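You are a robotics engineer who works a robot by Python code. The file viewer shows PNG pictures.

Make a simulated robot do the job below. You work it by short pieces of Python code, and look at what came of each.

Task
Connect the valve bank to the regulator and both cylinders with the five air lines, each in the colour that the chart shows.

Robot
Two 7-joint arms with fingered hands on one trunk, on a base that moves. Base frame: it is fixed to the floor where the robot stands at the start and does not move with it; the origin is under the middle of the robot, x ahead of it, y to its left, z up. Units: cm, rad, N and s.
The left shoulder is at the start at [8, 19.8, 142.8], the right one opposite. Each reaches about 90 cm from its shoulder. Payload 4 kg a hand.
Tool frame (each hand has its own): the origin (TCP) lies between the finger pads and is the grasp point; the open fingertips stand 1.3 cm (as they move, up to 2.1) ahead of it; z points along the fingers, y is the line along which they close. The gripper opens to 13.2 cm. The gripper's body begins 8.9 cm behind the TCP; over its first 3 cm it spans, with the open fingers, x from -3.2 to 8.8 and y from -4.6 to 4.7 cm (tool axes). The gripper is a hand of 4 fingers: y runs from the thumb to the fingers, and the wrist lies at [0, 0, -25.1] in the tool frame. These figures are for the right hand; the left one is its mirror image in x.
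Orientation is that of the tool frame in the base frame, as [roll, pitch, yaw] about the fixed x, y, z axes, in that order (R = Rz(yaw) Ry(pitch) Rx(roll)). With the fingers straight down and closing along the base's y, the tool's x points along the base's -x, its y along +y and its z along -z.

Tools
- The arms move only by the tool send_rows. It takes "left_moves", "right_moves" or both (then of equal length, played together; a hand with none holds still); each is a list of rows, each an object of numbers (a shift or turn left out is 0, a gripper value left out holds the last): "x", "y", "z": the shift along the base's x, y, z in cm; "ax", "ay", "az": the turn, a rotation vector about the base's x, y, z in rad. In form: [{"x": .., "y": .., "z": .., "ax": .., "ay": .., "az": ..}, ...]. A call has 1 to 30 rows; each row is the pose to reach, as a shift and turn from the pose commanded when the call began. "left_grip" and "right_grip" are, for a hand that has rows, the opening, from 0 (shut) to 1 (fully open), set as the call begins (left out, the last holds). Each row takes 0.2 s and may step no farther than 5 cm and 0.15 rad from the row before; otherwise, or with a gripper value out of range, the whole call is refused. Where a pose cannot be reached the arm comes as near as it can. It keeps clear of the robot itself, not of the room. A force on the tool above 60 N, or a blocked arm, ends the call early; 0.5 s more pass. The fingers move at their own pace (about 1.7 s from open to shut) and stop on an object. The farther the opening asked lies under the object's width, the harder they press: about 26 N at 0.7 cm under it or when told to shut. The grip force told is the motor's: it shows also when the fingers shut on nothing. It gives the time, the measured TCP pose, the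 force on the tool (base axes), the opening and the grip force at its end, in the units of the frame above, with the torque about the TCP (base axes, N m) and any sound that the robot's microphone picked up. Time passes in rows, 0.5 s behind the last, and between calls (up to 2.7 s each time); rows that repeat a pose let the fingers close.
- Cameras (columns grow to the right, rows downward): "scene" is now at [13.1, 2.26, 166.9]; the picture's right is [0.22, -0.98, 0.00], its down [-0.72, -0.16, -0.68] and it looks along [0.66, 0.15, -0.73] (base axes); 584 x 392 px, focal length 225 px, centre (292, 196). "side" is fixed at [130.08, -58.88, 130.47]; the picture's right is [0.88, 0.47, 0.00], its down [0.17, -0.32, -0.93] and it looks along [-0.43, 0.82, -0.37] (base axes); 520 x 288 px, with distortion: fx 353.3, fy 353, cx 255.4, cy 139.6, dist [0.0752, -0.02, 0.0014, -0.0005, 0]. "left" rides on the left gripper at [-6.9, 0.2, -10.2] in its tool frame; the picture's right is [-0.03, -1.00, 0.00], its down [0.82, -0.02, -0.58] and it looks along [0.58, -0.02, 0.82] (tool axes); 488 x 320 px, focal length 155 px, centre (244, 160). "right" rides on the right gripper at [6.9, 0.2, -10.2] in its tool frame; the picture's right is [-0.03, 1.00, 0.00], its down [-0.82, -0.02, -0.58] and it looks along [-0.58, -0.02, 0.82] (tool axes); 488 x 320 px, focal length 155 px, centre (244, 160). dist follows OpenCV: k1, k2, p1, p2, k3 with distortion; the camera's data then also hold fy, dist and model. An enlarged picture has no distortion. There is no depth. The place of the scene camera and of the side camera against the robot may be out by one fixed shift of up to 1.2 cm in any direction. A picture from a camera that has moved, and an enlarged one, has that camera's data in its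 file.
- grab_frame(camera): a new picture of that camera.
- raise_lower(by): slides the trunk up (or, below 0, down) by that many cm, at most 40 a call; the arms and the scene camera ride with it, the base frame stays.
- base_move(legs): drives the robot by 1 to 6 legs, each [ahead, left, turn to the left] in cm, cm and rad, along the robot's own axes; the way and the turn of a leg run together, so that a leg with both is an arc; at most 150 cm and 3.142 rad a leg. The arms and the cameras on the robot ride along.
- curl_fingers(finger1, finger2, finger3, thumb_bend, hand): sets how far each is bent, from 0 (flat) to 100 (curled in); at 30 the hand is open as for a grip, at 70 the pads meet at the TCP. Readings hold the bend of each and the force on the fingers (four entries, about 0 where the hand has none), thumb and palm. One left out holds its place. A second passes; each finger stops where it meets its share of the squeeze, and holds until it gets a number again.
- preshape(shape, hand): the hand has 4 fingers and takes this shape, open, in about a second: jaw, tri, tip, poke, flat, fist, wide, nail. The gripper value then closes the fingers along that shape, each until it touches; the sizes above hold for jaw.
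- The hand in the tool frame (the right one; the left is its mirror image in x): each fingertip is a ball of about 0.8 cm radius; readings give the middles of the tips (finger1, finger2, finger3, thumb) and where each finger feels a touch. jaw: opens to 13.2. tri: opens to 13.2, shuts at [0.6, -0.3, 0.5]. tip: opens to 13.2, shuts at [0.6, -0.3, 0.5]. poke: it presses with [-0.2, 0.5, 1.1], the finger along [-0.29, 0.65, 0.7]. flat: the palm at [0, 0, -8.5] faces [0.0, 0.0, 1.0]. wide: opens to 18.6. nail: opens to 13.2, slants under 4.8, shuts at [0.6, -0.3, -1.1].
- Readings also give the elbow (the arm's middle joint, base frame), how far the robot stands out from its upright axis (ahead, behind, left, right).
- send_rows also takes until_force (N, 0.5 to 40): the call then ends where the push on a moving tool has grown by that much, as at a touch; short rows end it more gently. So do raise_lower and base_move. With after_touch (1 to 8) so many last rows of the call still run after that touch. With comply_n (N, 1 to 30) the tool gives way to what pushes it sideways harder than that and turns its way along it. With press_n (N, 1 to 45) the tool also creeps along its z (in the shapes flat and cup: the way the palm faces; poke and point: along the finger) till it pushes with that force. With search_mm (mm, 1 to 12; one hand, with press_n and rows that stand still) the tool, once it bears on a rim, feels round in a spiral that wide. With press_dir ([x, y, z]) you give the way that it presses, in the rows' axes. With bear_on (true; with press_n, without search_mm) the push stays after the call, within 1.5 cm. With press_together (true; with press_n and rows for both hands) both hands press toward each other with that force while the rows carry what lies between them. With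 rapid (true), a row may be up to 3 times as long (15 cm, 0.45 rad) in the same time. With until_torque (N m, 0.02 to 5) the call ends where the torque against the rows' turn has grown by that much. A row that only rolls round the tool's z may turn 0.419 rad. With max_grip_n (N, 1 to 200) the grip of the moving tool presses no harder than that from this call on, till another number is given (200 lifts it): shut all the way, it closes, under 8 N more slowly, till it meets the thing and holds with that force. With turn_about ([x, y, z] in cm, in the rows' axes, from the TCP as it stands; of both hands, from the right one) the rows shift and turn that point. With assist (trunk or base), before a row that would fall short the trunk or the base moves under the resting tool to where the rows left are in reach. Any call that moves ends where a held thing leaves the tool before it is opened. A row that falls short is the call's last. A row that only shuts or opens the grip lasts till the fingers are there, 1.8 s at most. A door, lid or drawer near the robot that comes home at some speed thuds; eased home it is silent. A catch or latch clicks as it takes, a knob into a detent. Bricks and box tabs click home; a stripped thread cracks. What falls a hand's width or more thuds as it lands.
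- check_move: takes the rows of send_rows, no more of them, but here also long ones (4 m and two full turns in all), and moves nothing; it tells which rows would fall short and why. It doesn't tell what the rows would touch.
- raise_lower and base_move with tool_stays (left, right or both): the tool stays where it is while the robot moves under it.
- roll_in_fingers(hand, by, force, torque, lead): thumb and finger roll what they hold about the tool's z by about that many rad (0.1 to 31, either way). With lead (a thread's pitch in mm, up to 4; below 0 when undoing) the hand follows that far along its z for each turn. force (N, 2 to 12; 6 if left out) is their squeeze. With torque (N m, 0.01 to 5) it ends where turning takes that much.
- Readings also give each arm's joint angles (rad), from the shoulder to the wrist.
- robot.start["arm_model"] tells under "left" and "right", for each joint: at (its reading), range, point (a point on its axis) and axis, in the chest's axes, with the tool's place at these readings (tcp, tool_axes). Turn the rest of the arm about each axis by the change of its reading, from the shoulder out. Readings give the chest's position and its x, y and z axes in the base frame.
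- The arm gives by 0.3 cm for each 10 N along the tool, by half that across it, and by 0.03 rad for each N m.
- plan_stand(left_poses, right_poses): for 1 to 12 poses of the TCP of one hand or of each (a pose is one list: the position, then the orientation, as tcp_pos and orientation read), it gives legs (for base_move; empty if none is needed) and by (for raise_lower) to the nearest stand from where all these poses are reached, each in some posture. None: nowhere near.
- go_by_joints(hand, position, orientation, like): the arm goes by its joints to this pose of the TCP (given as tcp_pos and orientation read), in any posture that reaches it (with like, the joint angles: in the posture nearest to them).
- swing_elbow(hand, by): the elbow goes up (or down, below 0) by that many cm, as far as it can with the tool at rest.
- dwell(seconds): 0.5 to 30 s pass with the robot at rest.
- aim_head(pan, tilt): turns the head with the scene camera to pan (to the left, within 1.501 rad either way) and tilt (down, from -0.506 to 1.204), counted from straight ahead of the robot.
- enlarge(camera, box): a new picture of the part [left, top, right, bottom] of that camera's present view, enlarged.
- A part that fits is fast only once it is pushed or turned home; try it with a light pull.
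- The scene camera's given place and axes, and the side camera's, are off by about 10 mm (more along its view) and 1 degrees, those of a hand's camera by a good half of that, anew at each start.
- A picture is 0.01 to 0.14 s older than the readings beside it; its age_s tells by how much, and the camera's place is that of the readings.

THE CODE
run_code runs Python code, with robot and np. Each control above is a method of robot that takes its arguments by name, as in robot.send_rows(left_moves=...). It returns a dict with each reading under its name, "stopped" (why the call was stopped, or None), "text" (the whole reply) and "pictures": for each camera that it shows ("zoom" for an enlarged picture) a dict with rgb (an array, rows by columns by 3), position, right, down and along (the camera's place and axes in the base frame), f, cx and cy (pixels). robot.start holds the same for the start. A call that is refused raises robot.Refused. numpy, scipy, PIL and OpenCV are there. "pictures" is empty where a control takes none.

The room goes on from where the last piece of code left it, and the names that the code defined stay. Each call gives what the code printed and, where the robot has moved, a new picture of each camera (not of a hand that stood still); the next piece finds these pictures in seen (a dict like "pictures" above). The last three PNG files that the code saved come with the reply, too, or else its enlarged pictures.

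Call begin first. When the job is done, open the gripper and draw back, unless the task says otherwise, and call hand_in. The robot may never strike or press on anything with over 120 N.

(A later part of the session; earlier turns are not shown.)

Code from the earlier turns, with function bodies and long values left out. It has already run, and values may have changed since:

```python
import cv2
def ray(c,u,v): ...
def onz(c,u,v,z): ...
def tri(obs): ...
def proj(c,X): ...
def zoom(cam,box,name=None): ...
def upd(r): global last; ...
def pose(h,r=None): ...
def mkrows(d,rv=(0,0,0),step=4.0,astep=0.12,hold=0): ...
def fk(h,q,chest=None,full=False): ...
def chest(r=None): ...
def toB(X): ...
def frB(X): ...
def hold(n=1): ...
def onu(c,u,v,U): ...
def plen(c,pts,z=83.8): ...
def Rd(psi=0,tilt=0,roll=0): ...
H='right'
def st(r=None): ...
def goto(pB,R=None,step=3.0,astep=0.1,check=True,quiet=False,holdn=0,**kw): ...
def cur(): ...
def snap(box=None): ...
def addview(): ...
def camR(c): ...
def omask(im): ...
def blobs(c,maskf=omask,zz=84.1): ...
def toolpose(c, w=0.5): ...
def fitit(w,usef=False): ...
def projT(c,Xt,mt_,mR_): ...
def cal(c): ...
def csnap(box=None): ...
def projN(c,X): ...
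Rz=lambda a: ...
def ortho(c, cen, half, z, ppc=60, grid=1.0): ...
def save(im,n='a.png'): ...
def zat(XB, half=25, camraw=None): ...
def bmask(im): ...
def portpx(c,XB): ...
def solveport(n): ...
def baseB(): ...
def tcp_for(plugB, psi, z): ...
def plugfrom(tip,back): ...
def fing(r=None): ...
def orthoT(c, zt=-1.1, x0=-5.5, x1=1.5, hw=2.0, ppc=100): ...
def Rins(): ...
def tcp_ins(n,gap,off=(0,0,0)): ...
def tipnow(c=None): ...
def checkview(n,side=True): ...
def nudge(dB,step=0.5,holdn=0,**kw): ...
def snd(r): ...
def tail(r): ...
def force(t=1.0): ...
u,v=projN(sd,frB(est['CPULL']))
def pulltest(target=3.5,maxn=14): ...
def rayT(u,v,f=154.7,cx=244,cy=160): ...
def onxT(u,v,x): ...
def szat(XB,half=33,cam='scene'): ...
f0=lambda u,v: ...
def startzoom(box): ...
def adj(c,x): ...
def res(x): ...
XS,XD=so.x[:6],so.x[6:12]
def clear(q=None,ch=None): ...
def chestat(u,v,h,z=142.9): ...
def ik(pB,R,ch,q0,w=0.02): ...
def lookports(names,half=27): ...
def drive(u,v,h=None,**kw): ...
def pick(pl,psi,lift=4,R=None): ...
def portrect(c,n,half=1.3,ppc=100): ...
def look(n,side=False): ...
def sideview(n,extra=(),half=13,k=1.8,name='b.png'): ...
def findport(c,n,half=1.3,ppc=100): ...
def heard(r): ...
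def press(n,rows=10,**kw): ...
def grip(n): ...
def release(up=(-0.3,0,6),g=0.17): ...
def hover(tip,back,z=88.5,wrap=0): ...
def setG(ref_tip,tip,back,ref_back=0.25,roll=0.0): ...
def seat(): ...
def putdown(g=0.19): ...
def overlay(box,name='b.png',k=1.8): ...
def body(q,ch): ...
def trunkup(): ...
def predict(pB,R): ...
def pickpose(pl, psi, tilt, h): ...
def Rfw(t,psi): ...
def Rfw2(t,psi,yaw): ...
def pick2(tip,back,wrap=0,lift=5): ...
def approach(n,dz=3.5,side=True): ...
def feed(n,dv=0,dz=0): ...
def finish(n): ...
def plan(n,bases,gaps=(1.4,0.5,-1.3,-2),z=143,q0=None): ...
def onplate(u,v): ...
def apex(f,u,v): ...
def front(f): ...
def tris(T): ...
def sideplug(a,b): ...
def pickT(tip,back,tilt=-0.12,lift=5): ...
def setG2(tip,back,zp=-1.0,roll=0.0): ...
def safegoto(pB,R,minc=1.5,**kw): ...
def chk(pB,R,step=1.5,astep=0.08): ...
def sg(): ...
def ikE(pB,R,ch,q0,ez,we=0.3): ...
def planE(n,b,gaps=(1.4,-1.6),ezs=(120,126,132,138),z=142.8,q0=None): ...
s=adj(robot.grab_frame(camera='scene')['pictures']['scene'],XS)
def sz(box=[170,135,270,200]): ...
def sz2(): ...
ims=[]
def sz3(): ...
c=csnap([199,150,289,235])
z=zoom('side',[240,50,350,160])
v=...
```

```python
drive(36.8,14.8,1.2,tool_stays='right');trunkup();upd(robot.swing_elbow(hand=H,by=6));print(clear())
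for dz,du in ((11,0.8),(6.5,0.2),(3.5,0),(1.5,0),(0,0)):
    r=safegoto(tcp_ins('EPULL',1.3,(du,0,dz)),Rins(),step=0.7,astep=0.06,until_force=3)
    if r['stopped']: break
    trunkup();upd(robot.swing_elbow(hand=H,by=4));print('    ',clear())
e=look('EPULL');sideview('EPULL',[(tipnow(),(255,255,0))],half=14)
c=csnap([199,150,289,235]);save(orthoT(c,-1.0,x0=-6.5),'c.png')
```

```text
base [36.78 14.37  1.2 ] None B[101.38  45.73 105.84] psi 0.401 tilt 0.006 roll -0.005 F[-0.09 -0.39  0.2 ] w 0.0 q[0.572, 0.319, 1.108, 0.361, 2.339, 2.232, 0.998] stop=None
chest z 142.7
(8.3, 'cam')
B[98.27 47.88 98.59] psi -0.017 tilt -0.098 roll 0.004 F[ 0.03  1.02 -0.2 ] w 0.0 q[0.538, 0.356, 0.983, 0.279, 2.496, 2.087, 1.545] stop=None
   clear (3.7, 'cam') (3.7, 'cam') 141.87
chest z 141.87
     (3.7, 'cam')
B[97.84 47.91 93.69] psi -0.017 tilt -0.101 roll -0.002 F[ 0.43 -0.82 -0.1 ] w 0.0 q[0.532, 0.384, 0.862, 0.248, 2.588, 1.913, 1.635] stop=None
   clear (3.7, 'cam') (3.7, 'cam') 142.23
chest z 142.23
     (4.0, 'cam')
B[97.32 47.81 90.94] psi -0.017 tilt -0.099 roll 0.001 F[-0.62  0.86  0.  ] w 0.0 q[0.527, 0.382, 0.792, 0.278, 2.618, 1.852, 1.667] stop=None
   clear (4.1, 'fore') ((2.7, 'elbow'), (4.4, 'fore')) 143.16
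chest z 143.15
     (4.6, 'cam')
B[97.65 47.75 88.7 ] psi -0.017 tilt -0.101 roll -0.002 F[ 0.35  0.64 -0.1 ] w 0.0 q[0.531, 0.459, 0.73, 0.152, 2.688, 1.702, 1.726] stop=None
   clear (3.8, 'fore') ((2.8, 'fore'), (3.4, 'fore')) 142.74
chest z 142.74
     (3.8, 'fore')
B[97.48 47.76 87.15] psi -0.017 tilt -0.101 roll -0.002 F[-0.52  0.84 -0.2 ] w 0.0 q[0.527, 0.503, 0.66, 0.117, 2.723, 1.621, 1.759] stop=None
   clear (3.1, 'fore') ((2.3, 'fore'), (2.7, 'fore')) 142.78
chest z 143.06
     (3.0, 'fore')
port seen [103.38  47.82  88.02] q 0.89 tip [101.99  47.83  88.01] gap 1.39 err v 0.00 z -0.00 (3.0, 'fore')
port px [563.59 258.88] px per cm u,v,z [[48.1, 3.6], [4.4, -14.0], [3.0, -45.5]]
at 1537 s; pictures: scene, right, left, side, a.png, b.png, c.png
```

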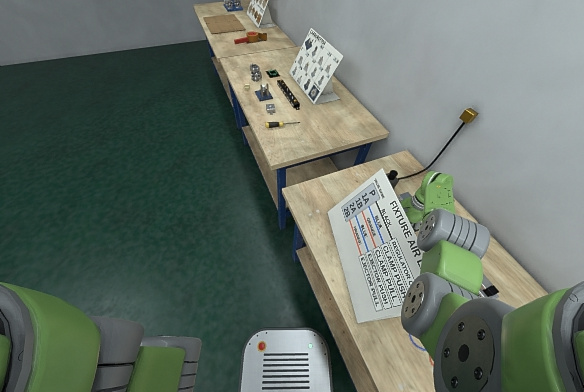

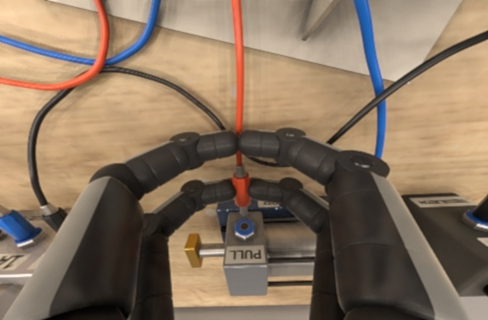

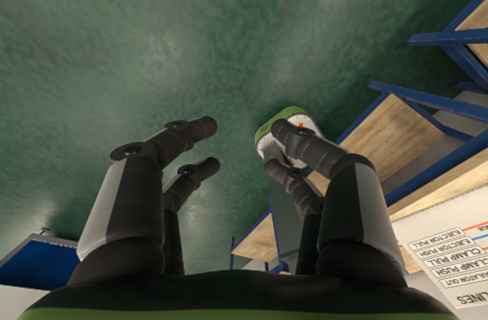

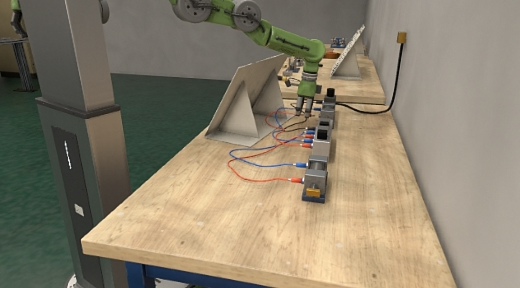

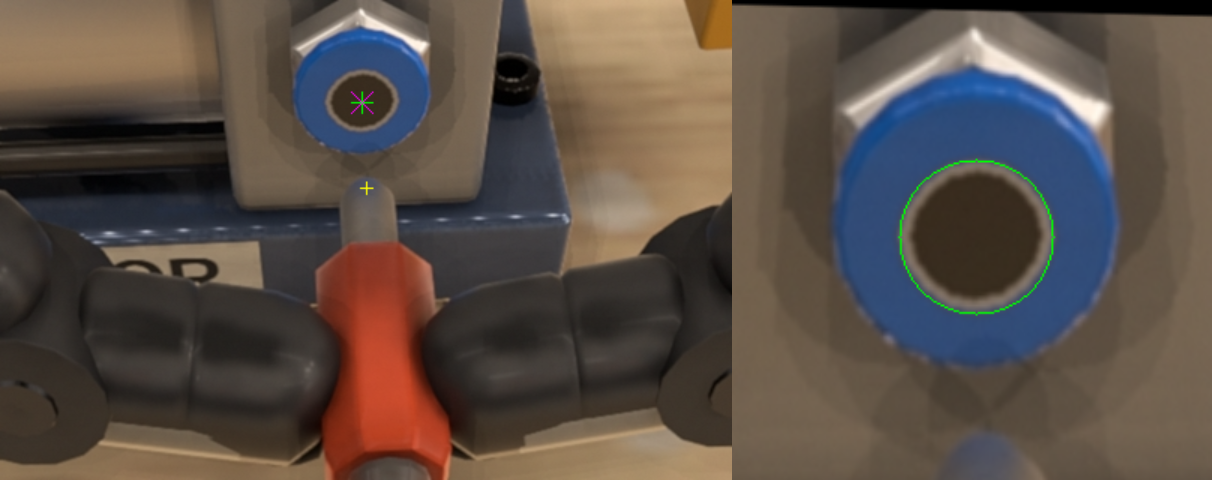

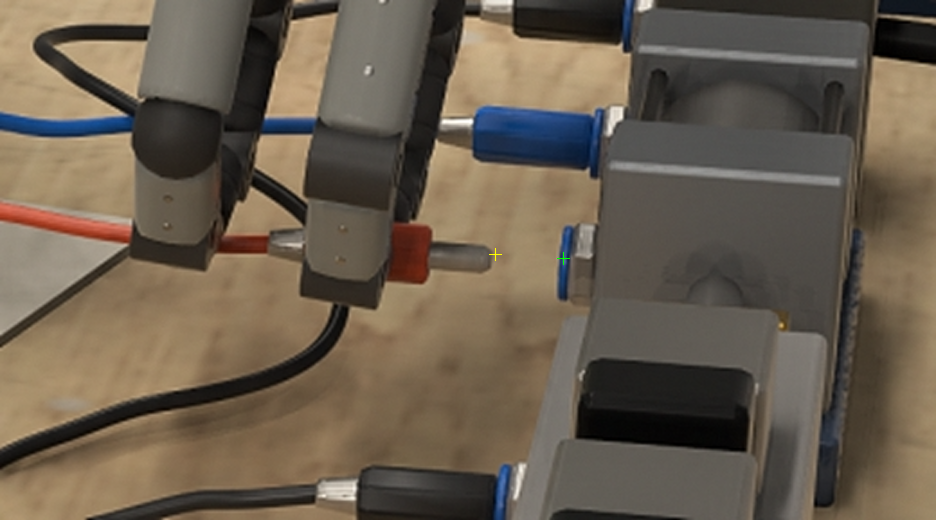

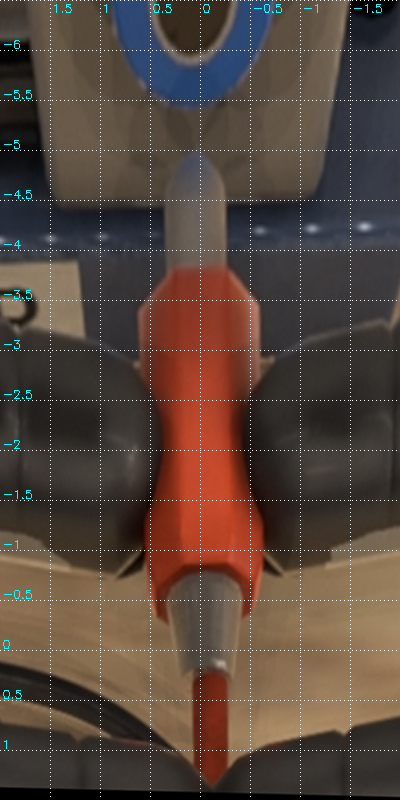

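```python
nudge([1.15,0.015,0.0],step=0.15,until_force=3)
upd(robot.swing_elbow(hand=H,by=3))
e=look('EPULL');sideview('EPULL',[(tipnow(),(255,255,0))],half=9)
```

```text
B[98.61 47.99 87.11] psi -0.017 tilt -0.101 roll -0.002 F[ 0.05  0.19 -0.6 ] w 0.0 q[0.541, 0.536, 0.597, 0.197, 2.693, 1.689, 1.721] stop=None
port seen [103.38  47.84  87.99] q 0.85 tip [103.09  47.92  87.9 ] gap 0.29 err v 0.08 z -0.10 (3.5, 'fore')
port px [610.64 258.37] px per cm u,v,z [[72.9, 5.5], [6.6, -21.3], [4.6, -68.9]]
at 1541 s; pictures: scene, right, side, a.png, b.png
```

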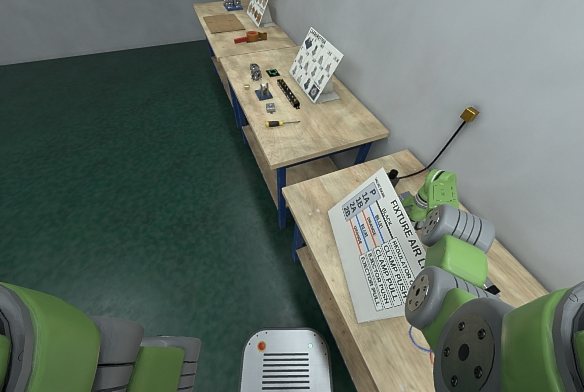

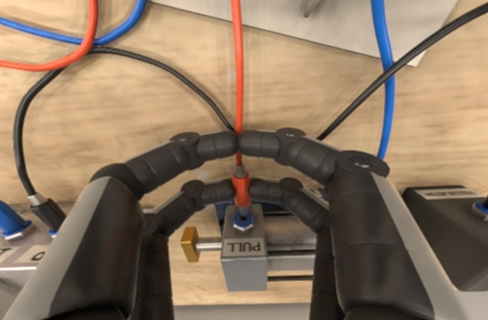

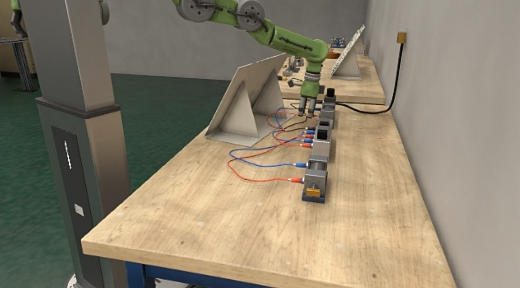

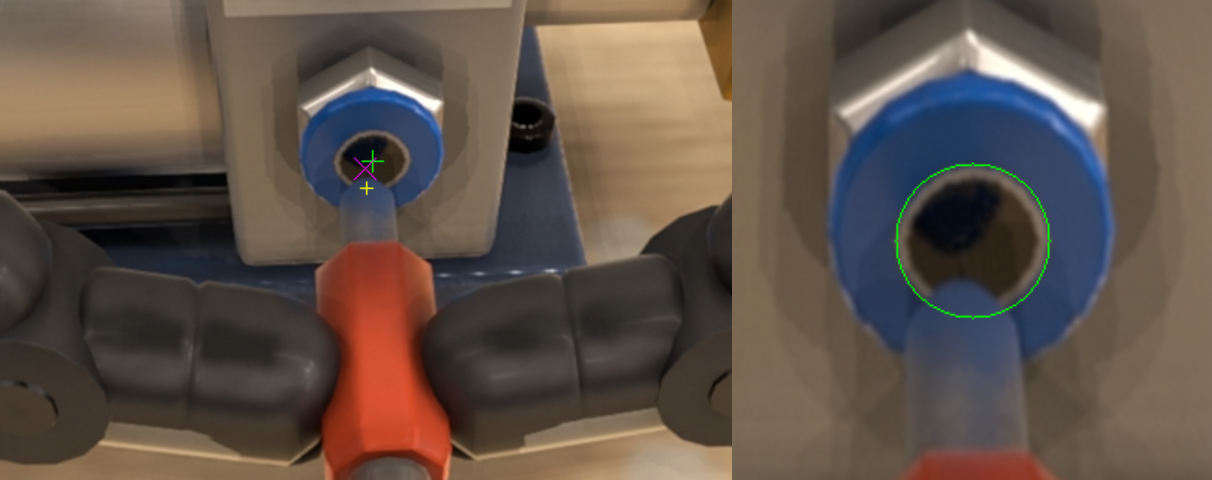

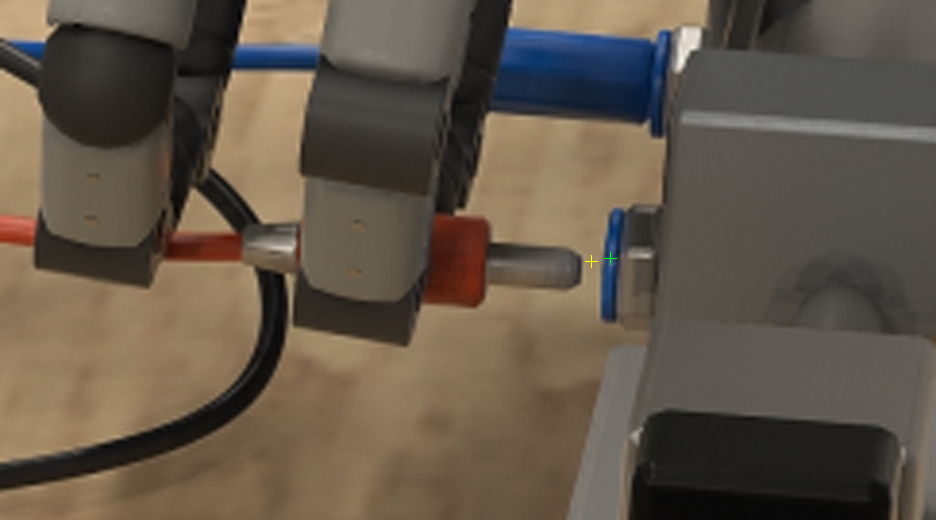

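```python
nudge([0.18,-0.07,0.09],step=0.1,until_force=3)
e=look('EPULL')
if abs(e[1])<0.1 and abs(e[2])<0.1:
    d=feed('EPULL',0.0,0.0);print(d,clear())
sideview('EPULL',[(tipnow(),(255,255,0))],half=9)
```

```text
B[98.65 47.9  87.34] psi -0.017 tilt -0.099 roll -0.002 F[-0.09 -0.39 -0.1 ] w 0.0 q[0.543, 0.585, 0.585, 0.099, 2.728, 1.606, 1.749] stop=None
port seen [103.38  47.84  88.06] q 0.81 tip [103.22  47.85  88.16] gap 0.16 err v 0.01 z 0.09 (3.2, 'elbow')
B[99.35 47.8  87.17] psi -0.017 tilt -0.101 roll -0.002 F[-2.92  0.27  0.  ] w 0.0 q[0.55, 0.572, 0.539, 0.232, 2.683, 1.709, 1.703] stop=stopped in row 10 (right hand): the force on the tool changed by as much as was asked; the commanded pose now lies on the row's line, as far along as the tool got
port seen [103.38  47.8   87.98] q 0.51 tip [103.85  47.79  88.01] gap -0.47 err v -0.01 z 0.02 (1.7, 'elbow')
F [-2.84  0.23 -0.28]
0.4658100040223445 (1.7, 'elbow')
port px [610.64 258.37] px per cm u,v,z [[72.9, 5.5], [6.6, -21.3], [4.6, -68.9]]
at 1546 s; pictures: scene, right, side, a.png, b.png
```

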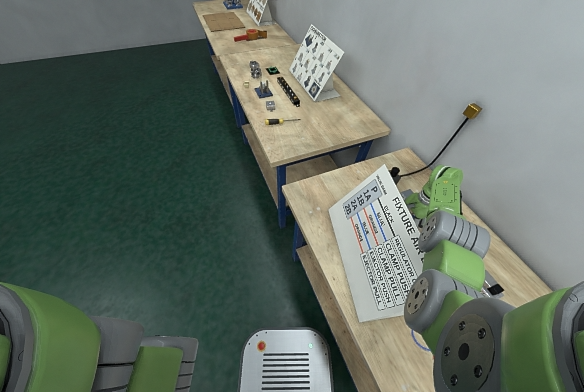

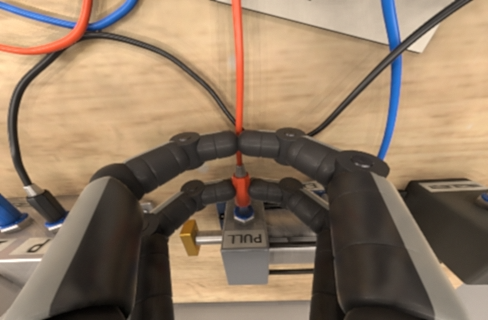

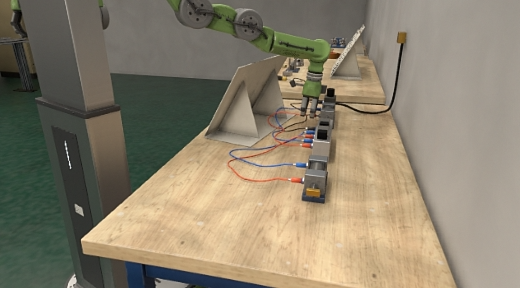

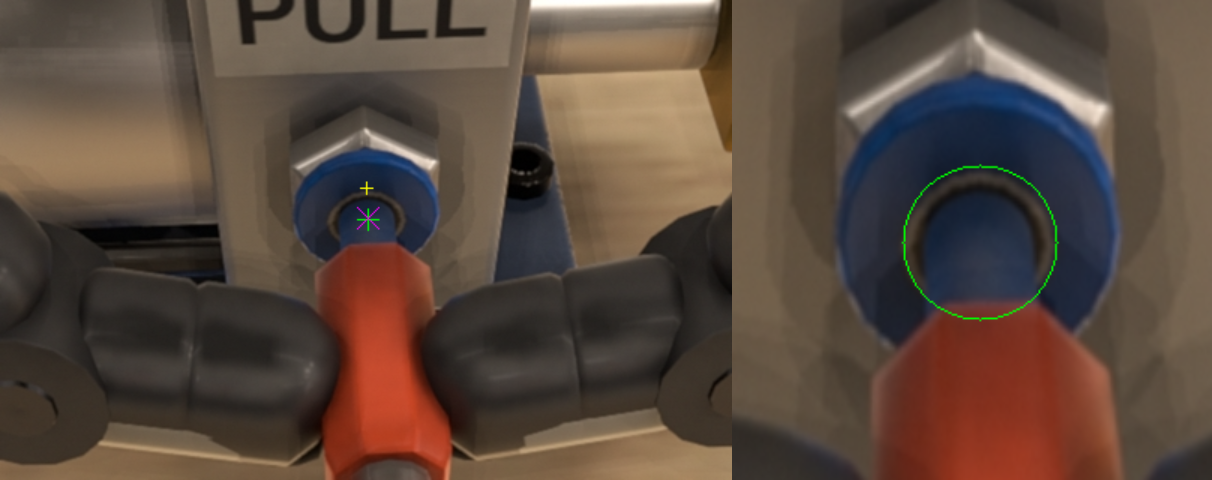

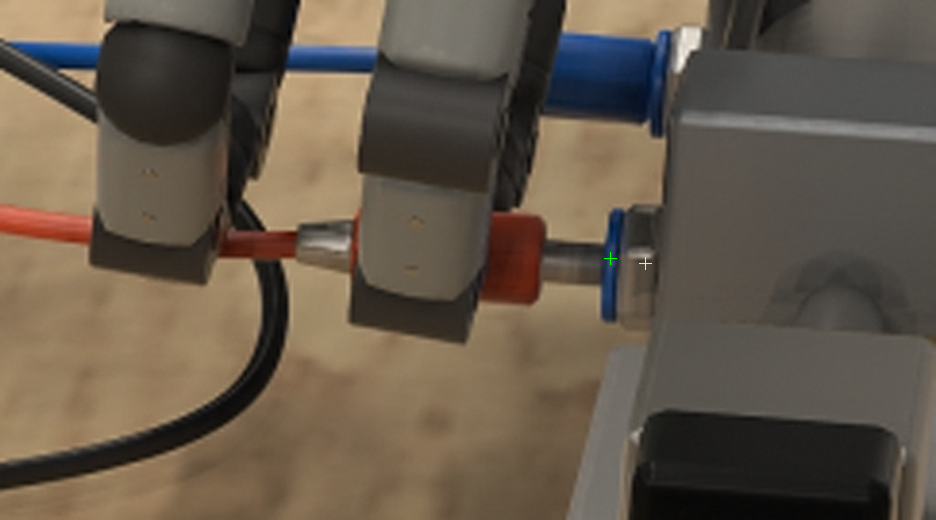

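```python
upd(robot.swing_elbow(hand=H,by=3));print(clear(),st())
ok=finish('EPULL');print(ok)
```

```text
(2.7, 'elbow') B[99.36 47.81 87.17] psi -0.017 tilt -0.099 roll -0.002 F[-2.37 -0.48  1.  ] w 0.0 q[0.552, 0.607, 0.529, 0.152, 2.714, 1.637, 1.731] stop=None
tips[[1.71, 0.58, -0.97], [-1.83, 1.13, -1.11], [-1.78, -1.13, -1.23], [1.77, -0.83, -1.01]] ff[0.0, 14.0, 14.3, 0.1, 0.1, 0.1] gf 16.0 w 0.0
press 8 B[99.75 47.99 87.3 ] psi -0.018 tilt -0.101 roll -0.002 F[-6.18 -0.11  0.9 ] w 0.0 q[0.555, 0.646, 0.483, 0.152, 2.719, 1.627, 1.731] stop=None [] tip [104.27  47.96  88.11]
tips[[1.72, 0.44, -0.99], [-1.81, 1.03, -1.3], [-1.78, -1.13, -1.23], [1.8, -0.78, -0.98]] ff[0.1, 20.5, 21.1, 0.2, 0.1, 0.0] gf 24.1 w 0.0
press 18 B[100.37  47.9   87.19] psi -0.017 tilt -0.101 roll -0.004 F[-18.81  -0.97   1.6 ] w 0.0 q[0.564, 0.747, 0.351, 0.155, 2.731, 1.597, 1.733] stop=None ['heard: snap'] tip [104.88  47.89  88.  ]
snap True (3.7, 'elbow')
pull [(-0.02, -14.4), (-0.04, -10.3), (-0.08, -3.9), (-0.09, -2.1), (-0.09, -0.3), (-0.11, 1.9), (-0.12, 3.4), (-0.13, 6.5)] [ 6.53  2.34 -1.48]
B[100.25  47.82  87.17] psi -0.013 tilt -0.100 roll -0.002 F[ 4.65  3.23 -1.8 ] w 0.0 q[0.56, 0.618, 0.447, 0.286, 2.677, 1.719, 1.686] stop=None
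B[100.02  47.73  87.8 ] psi -0.013 tilt -0.100 roll -0.002 F[-0.54  0.33 -0.3 ] w 2.22 q[0.559, 0.616, 0.461, 0.274, 2.676, 1.721, 1.686] stop=None tips[[1.84, 1.94, -1.08], [-1.82, 1.89, -1.18], [-1.77, -1.9, -1.08], [1.76, -1.87, -1.12]] ff[0.0, 0.1, 0.0, 0.0, 0.0, 0.1] gf 0.1 w 2.22
B[100.05  47.88  92.77] psi -0.013 tilt -0.098 roll -0.002 F[ 0.55 -0.74 -0.4 ] w 2.22 q[0.557, 0.503, 0.67, 0.333, 2.576, 1.932, 1.599] stop=None
(3.8, 'elbow')
port px [551.43 258.96] px per cm u,v,z [[41.9, 3.1], [3.8, -12.2], [2.7, -39.7]]
True
at 1562 s; pictures: scene, right, side, b.png
```

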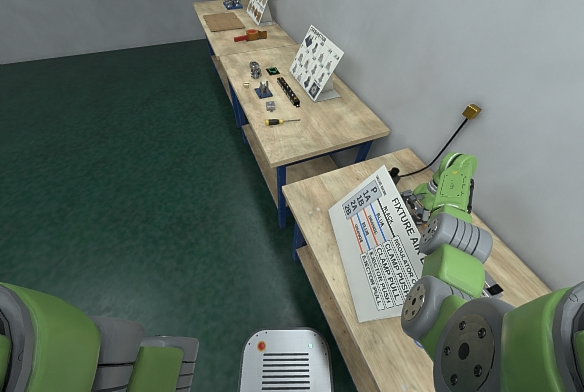

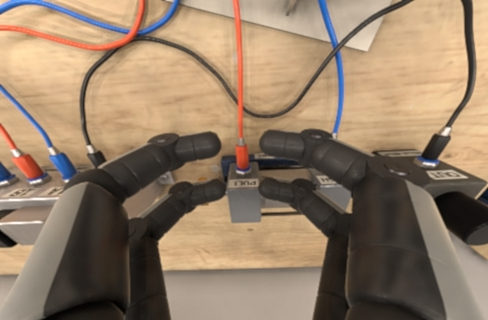

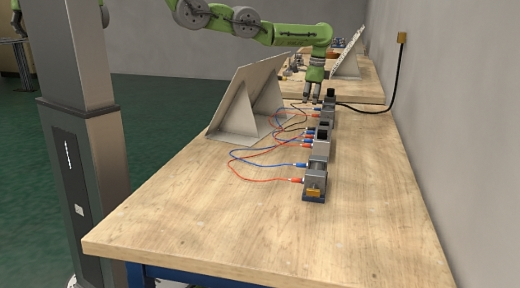

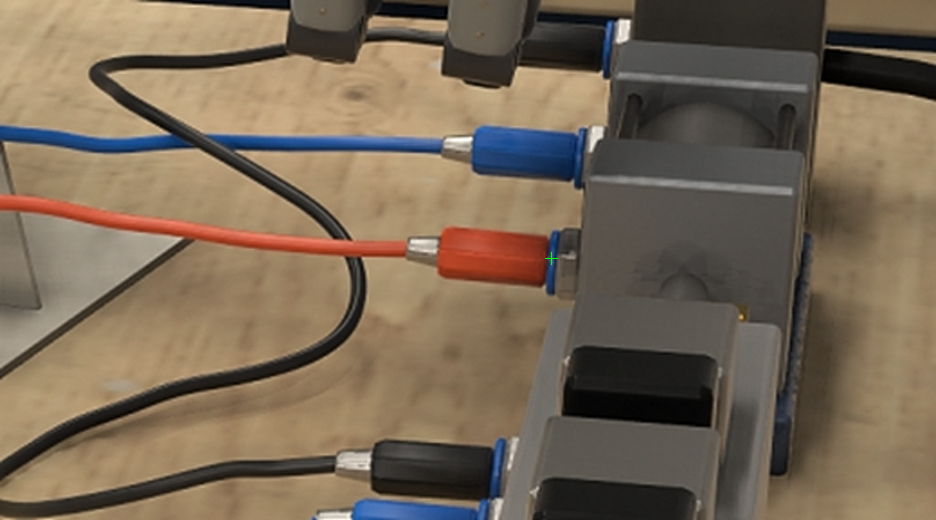

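```python
safegoto([101,48,99],Rd(0,-0.08),step=1.0)
safegoto([101.5,48,104],Rd(0,0.0),step=1.0)
views=[]
def insp(box=[124,20,364,140]):
    upd(robot.dwell(seconds=0.5));c=csnap(box);views.append(c)
insp()
safegoto([101.5,24,104],Rd(0,0.0),step=1.5);insp()
drive(35.5,-3,1.2,tool_stays='right')
safegoto([101.5,-2,104],Rd(0,0.0),step=1.5);insp()
save(np.vstack([cv2.resize(v['rgb'][::-1,::-1],None,fx=2,fy=2,interpolation=cv2.INTER_CUBIC) for v in views]),'a.png')
z=zoom('side',[215,85,355,200]);save(cv2.resize(z['rgb'],None,fx=3,fy=3,interpolation=cv2.INTER_CUBIC),'b.png')
```

```text
B[100.87  47.86  98.84] psi -0.004 tilt -0.089 roll 0.004 F[ 0.39 -0.09 -1.  ] w 2.22 q[0.562, 0.482, 0.833, 0.321, 2.478, 2.105, 1.497] stop=None
   clear (6.0, 'cam') (6.0, 'cam') 141.29
B[101.68  48.12 104.07] psi 0.011 tilt 0.008 roll -0.005 F[0.07 0.29 0.  ] w 2.22 q[0.539, 0.415, 1.004, 0.346, 2.358, 2.199, 1.443] stop=None
   clear (6.1, 'cam') (6.2, 'cam') 141.29
B[101.23  23.71 104.09] psi -0.005 tilt 0.001 roll 0.004 F[ 0.2  -0.46  0.3 ] w 2.22 q[0.991, -0.213, 1.529, 0.538, 2.271, 2.351, 0.911] stop=None
   clear (5.8, 'elbow') (7.9, 'elbow') 141.39
base [35.46 -3.24  1.2 ] None B[101.38  23.78 103.97] psi -0.005 tilt -0.001 roll 0.002 F[0.05 0.19 0.3 ] w 2.22 q[0.661, 0.237, 1.117, 0.471, 2.302, 2.302, 1.274] stop=None
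B[101.54  -2.07 103.93] psi -0.005 tilt 0.001 roll 0.004 F[-0.06 -0.7   0.7 ] w 2.22 q[1.187, -0.182, 1.463, 0.59, 2.246, 2.384, 0.691] stop=None
   clear (18.2, 'disc') (19.4, 'disc') 141.33
at 1579 s; pictures: scene, right, left, side, a.png, b.png
```

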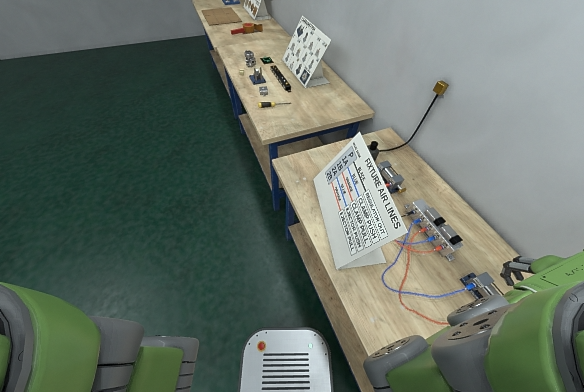

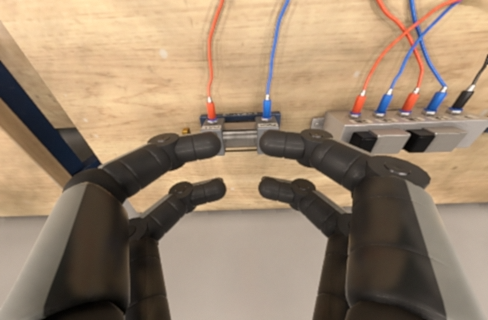

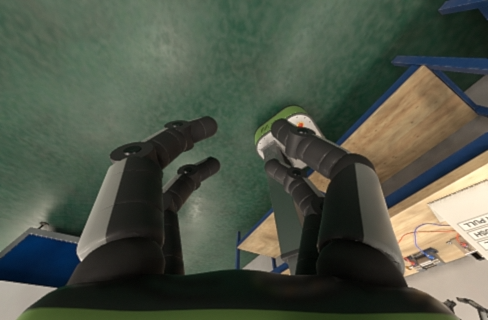

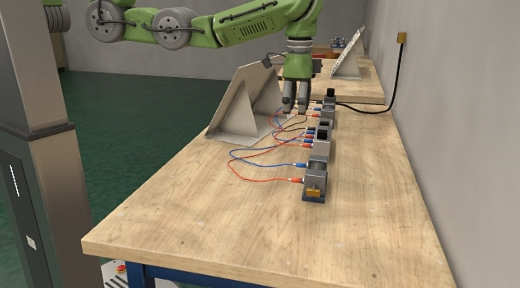

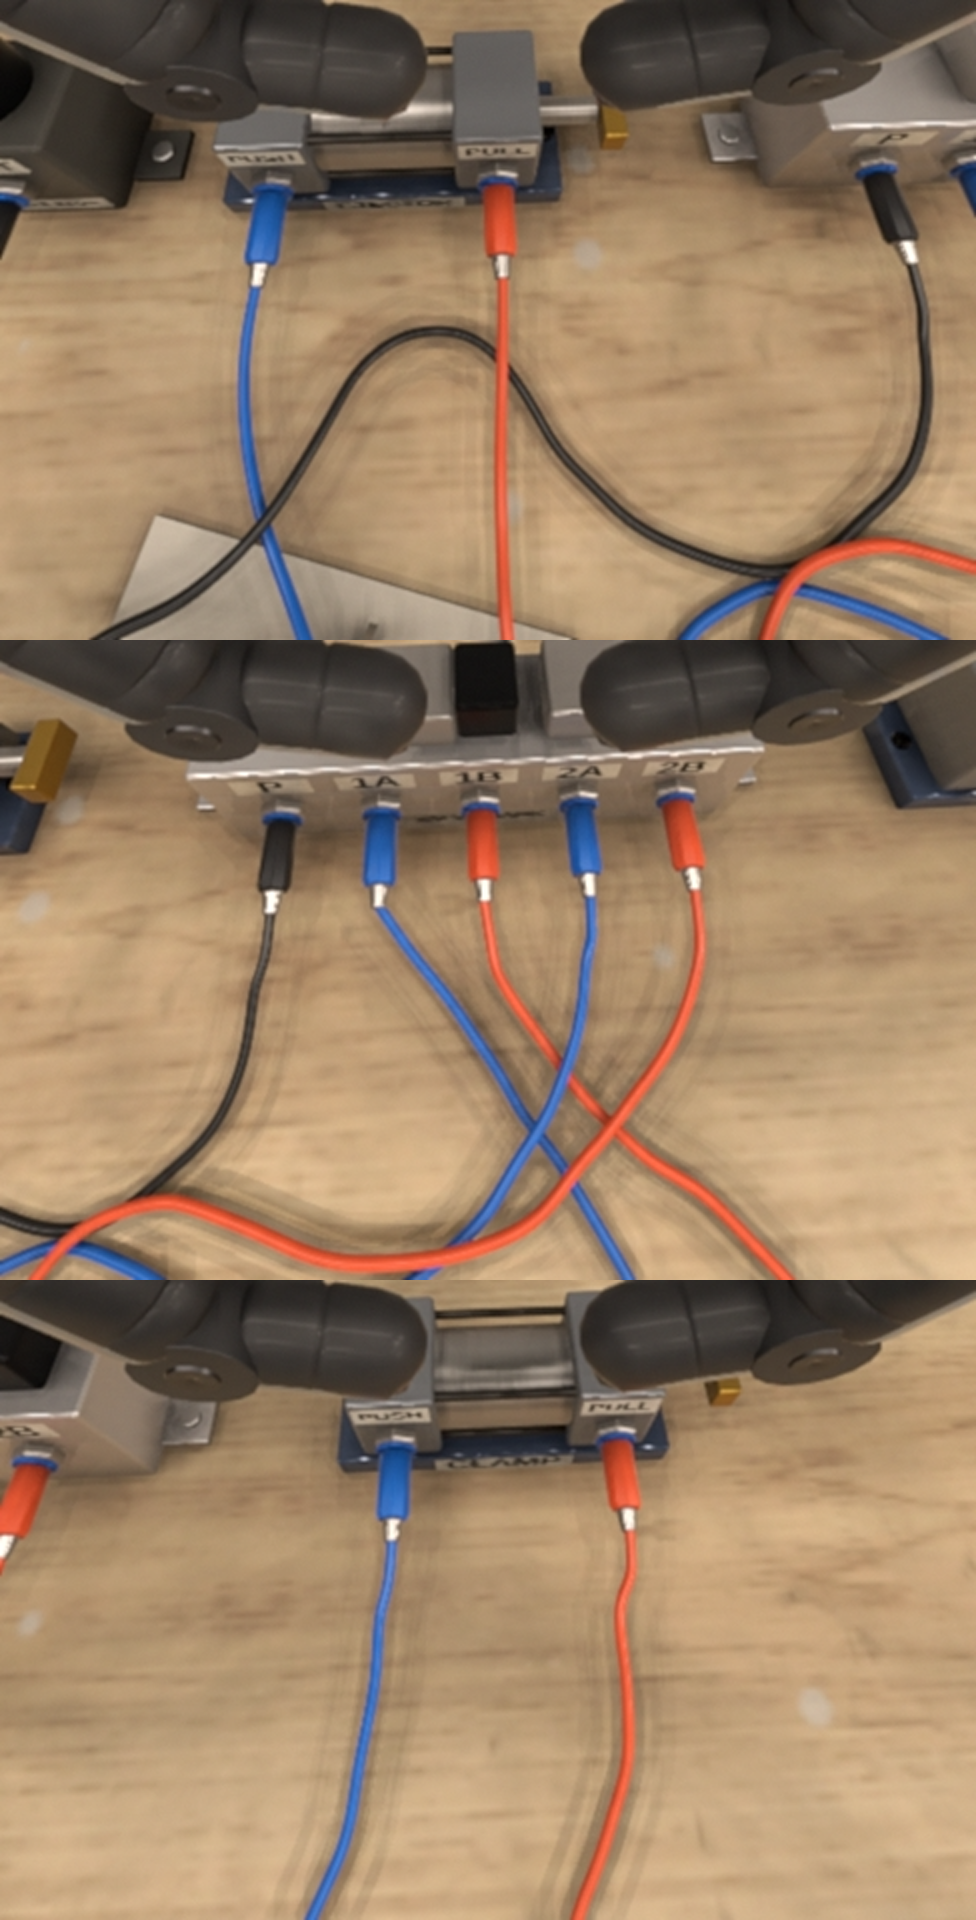

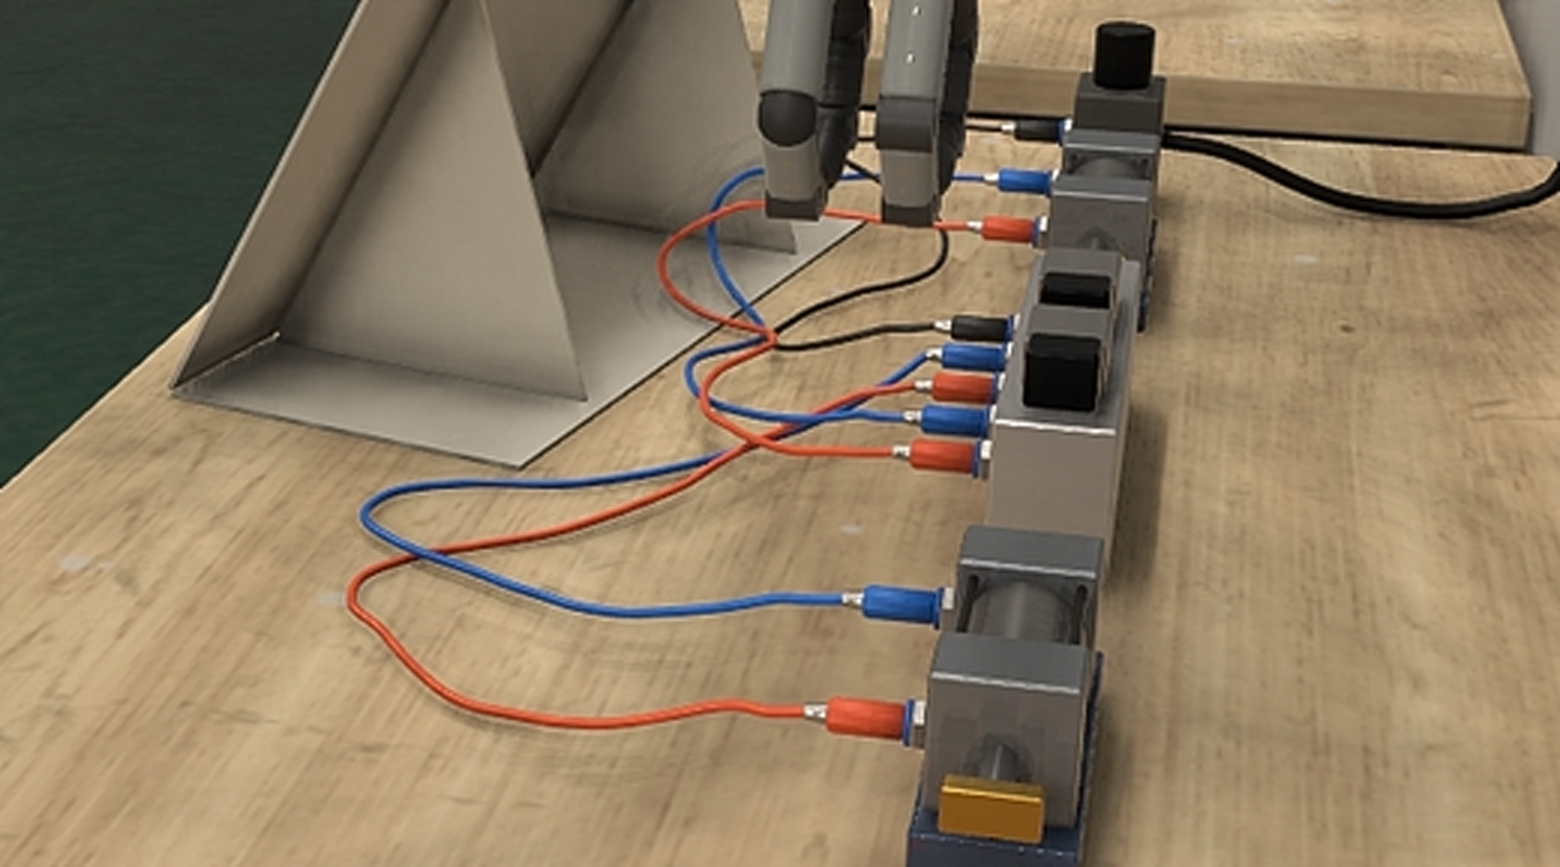

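```python
goto([94,-8,112],Rd(0.3,0.1),step=2)
drive(-5,5,1.2)
upd(robot.preshape(shape='jaw',hand='right'))
upd(robot.send_rows(right_moves=hold(6),right_grip=1.0))
upd(robot.aim_head(pan=-0.9,tilt=0.7));upd(robot.dwell(seconds=2))
print(st())
d=robot.grab_frame(camera='side')['pictures']['side']['rgb'];d0=robot.start['pictures']['side']['rgb']
save(cv2.resize(np.hstack([d0,d]),None,fx=1.85,fy=1.85,interpolation=cv2.INTER_CUBIC),'a.png')
z=zoom('side',[215,80,355,200]);save(cv2.resize(z['rgb'],None,fx=3,fy=3,interpolation=cv2.INTER_CUBIC),'b.png')
s=adj(robot.grab_frame(camera='scene')['pictures']['scene'],XS);u,v=projN(s,frB([78,42,98]))
z=zoom('scene',[u-65,v-45,u+65,v+45]);save(cv2.resize(z['rgb'],None,fx=2,fy=2,interpolation=cv2.INTER_CUBIC),'c.png')
```

```text
right hand would fall short: row 7 (row 7: joint 3, 6 at its end (1 is at the shoulder); short by 0.7 cm and 0.017 rad; no clear posture reaches the last pose from here; it does with the base 7.1 cm ahead and 7.1 to the left; it does with the tool turned by [-0.227, -0.122, -0.017] rad about the base axes; with assist the robot looks for a place from which the rows are in reach)
right fingertips at the last pose, as now bent (base frame): [[90.9, 14.3, 113.0], [94.0, 16.1, 113.3], [95.9, 12.8, 113.3], [92.8, 11.0, 113.0]]
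Traceback (most recent call last):
  File "code184", line 1, in <module>
    goto([94,-8,112],Rd(0.3,0.1),step=2)
    ~~~~^^^^^^^^^^^^^^^^^^^^^^^^^^^^^^^^
  File "code14", line 18, in goto
    print(t);raise Exception('not in reach')
             ^^^^^^^^^^^^^^^^^^^^^^^^^^^^^^^
Exception: not in reach
at 1579 s; pictures: scene, side
```

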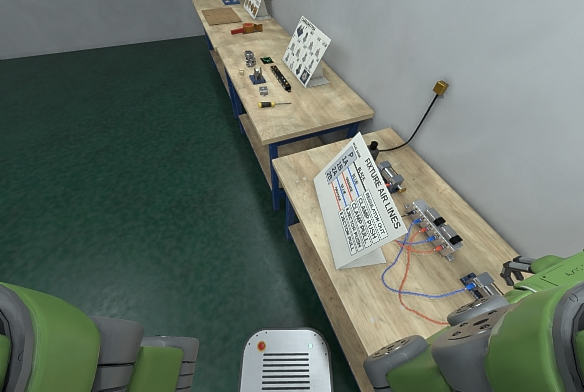

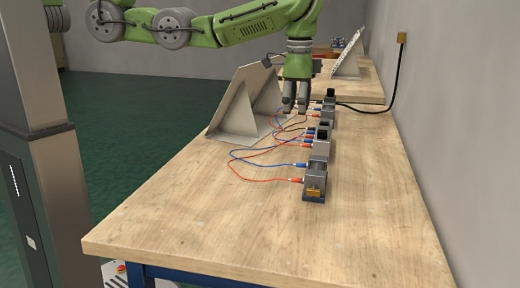

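```python
goto([101.5,-4,113],Rd(0.1,0.15),step=1.5)
drive(1,-6,1.2)
upd(robot.preshape(shape='jaw',hand='right'))
upd(robot.send_rows(right_moves=hold(6),right_grip=1.0))
upd(robot.aim_head(pan=-0.6,tilt=0.7));upd(robot.dwell(seconds=2))
print(st())
d=robot.grab_frame(camera='side')['pictures']['side']['rgb'];d0=robot.start['pictures']['side']['rgb']
save(cv2.resize(np.hstack([d0,d]),None,fx=1.85,fy=1.85,interpolation=cv2.INTER_CUBIC),'a.png')
z=zoom('side',[215,80,355,200]);save(cv2.resize(z['rgb'],None,fx=3,fy=3,interpolation=cv2.INTER_CUBIC),'b.png')
s=robot.grab_frame(camera='scene')['pictures']['scene'];u,v=projN(s,frB([78,42,98]))
z=zoom('scene',[float(u)-65,float(v)-45,float(u)+65,float(v)+45]);save(cv2.resize(z['rgb'],None,fx=2,fy=2,interpolation=cv2.INTER_CUBIC),'c.png')
```

```text
B[101.6   -3.86 112.84] psi 0.102 tilt 0.154 roll 0.002 F[-0.2  -0.88 -0.2 ] w 2.22 q[1.239, -0.243, 1.574, 0.813, 2.07, 2.641, 0.346] stop=None
base [ 2.2  -6.09  1.19] None B[ 67.93  -7.22 112.93] psi 0.094 tilt 0.156 roll 0.004 F[-0.05 -0.19  0.2 ] w 2.22 q[1.239, -0.243, 1.574, 0.812, 2.07, 2.641, 0.346] stop=None
B[ 68.09  -7.28 112.79] psi 0.094 tilt 0.154 roll 0.004 F[ 0.37 -0.19 -0.6 ] w 13.16 q[1.239, -0.243, 1.574, 0.81, 2.07, 2.641, 0.346] stop=None
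at 1590 s; pictures: scene, right, left, side, a.png, b.png, c.png
```

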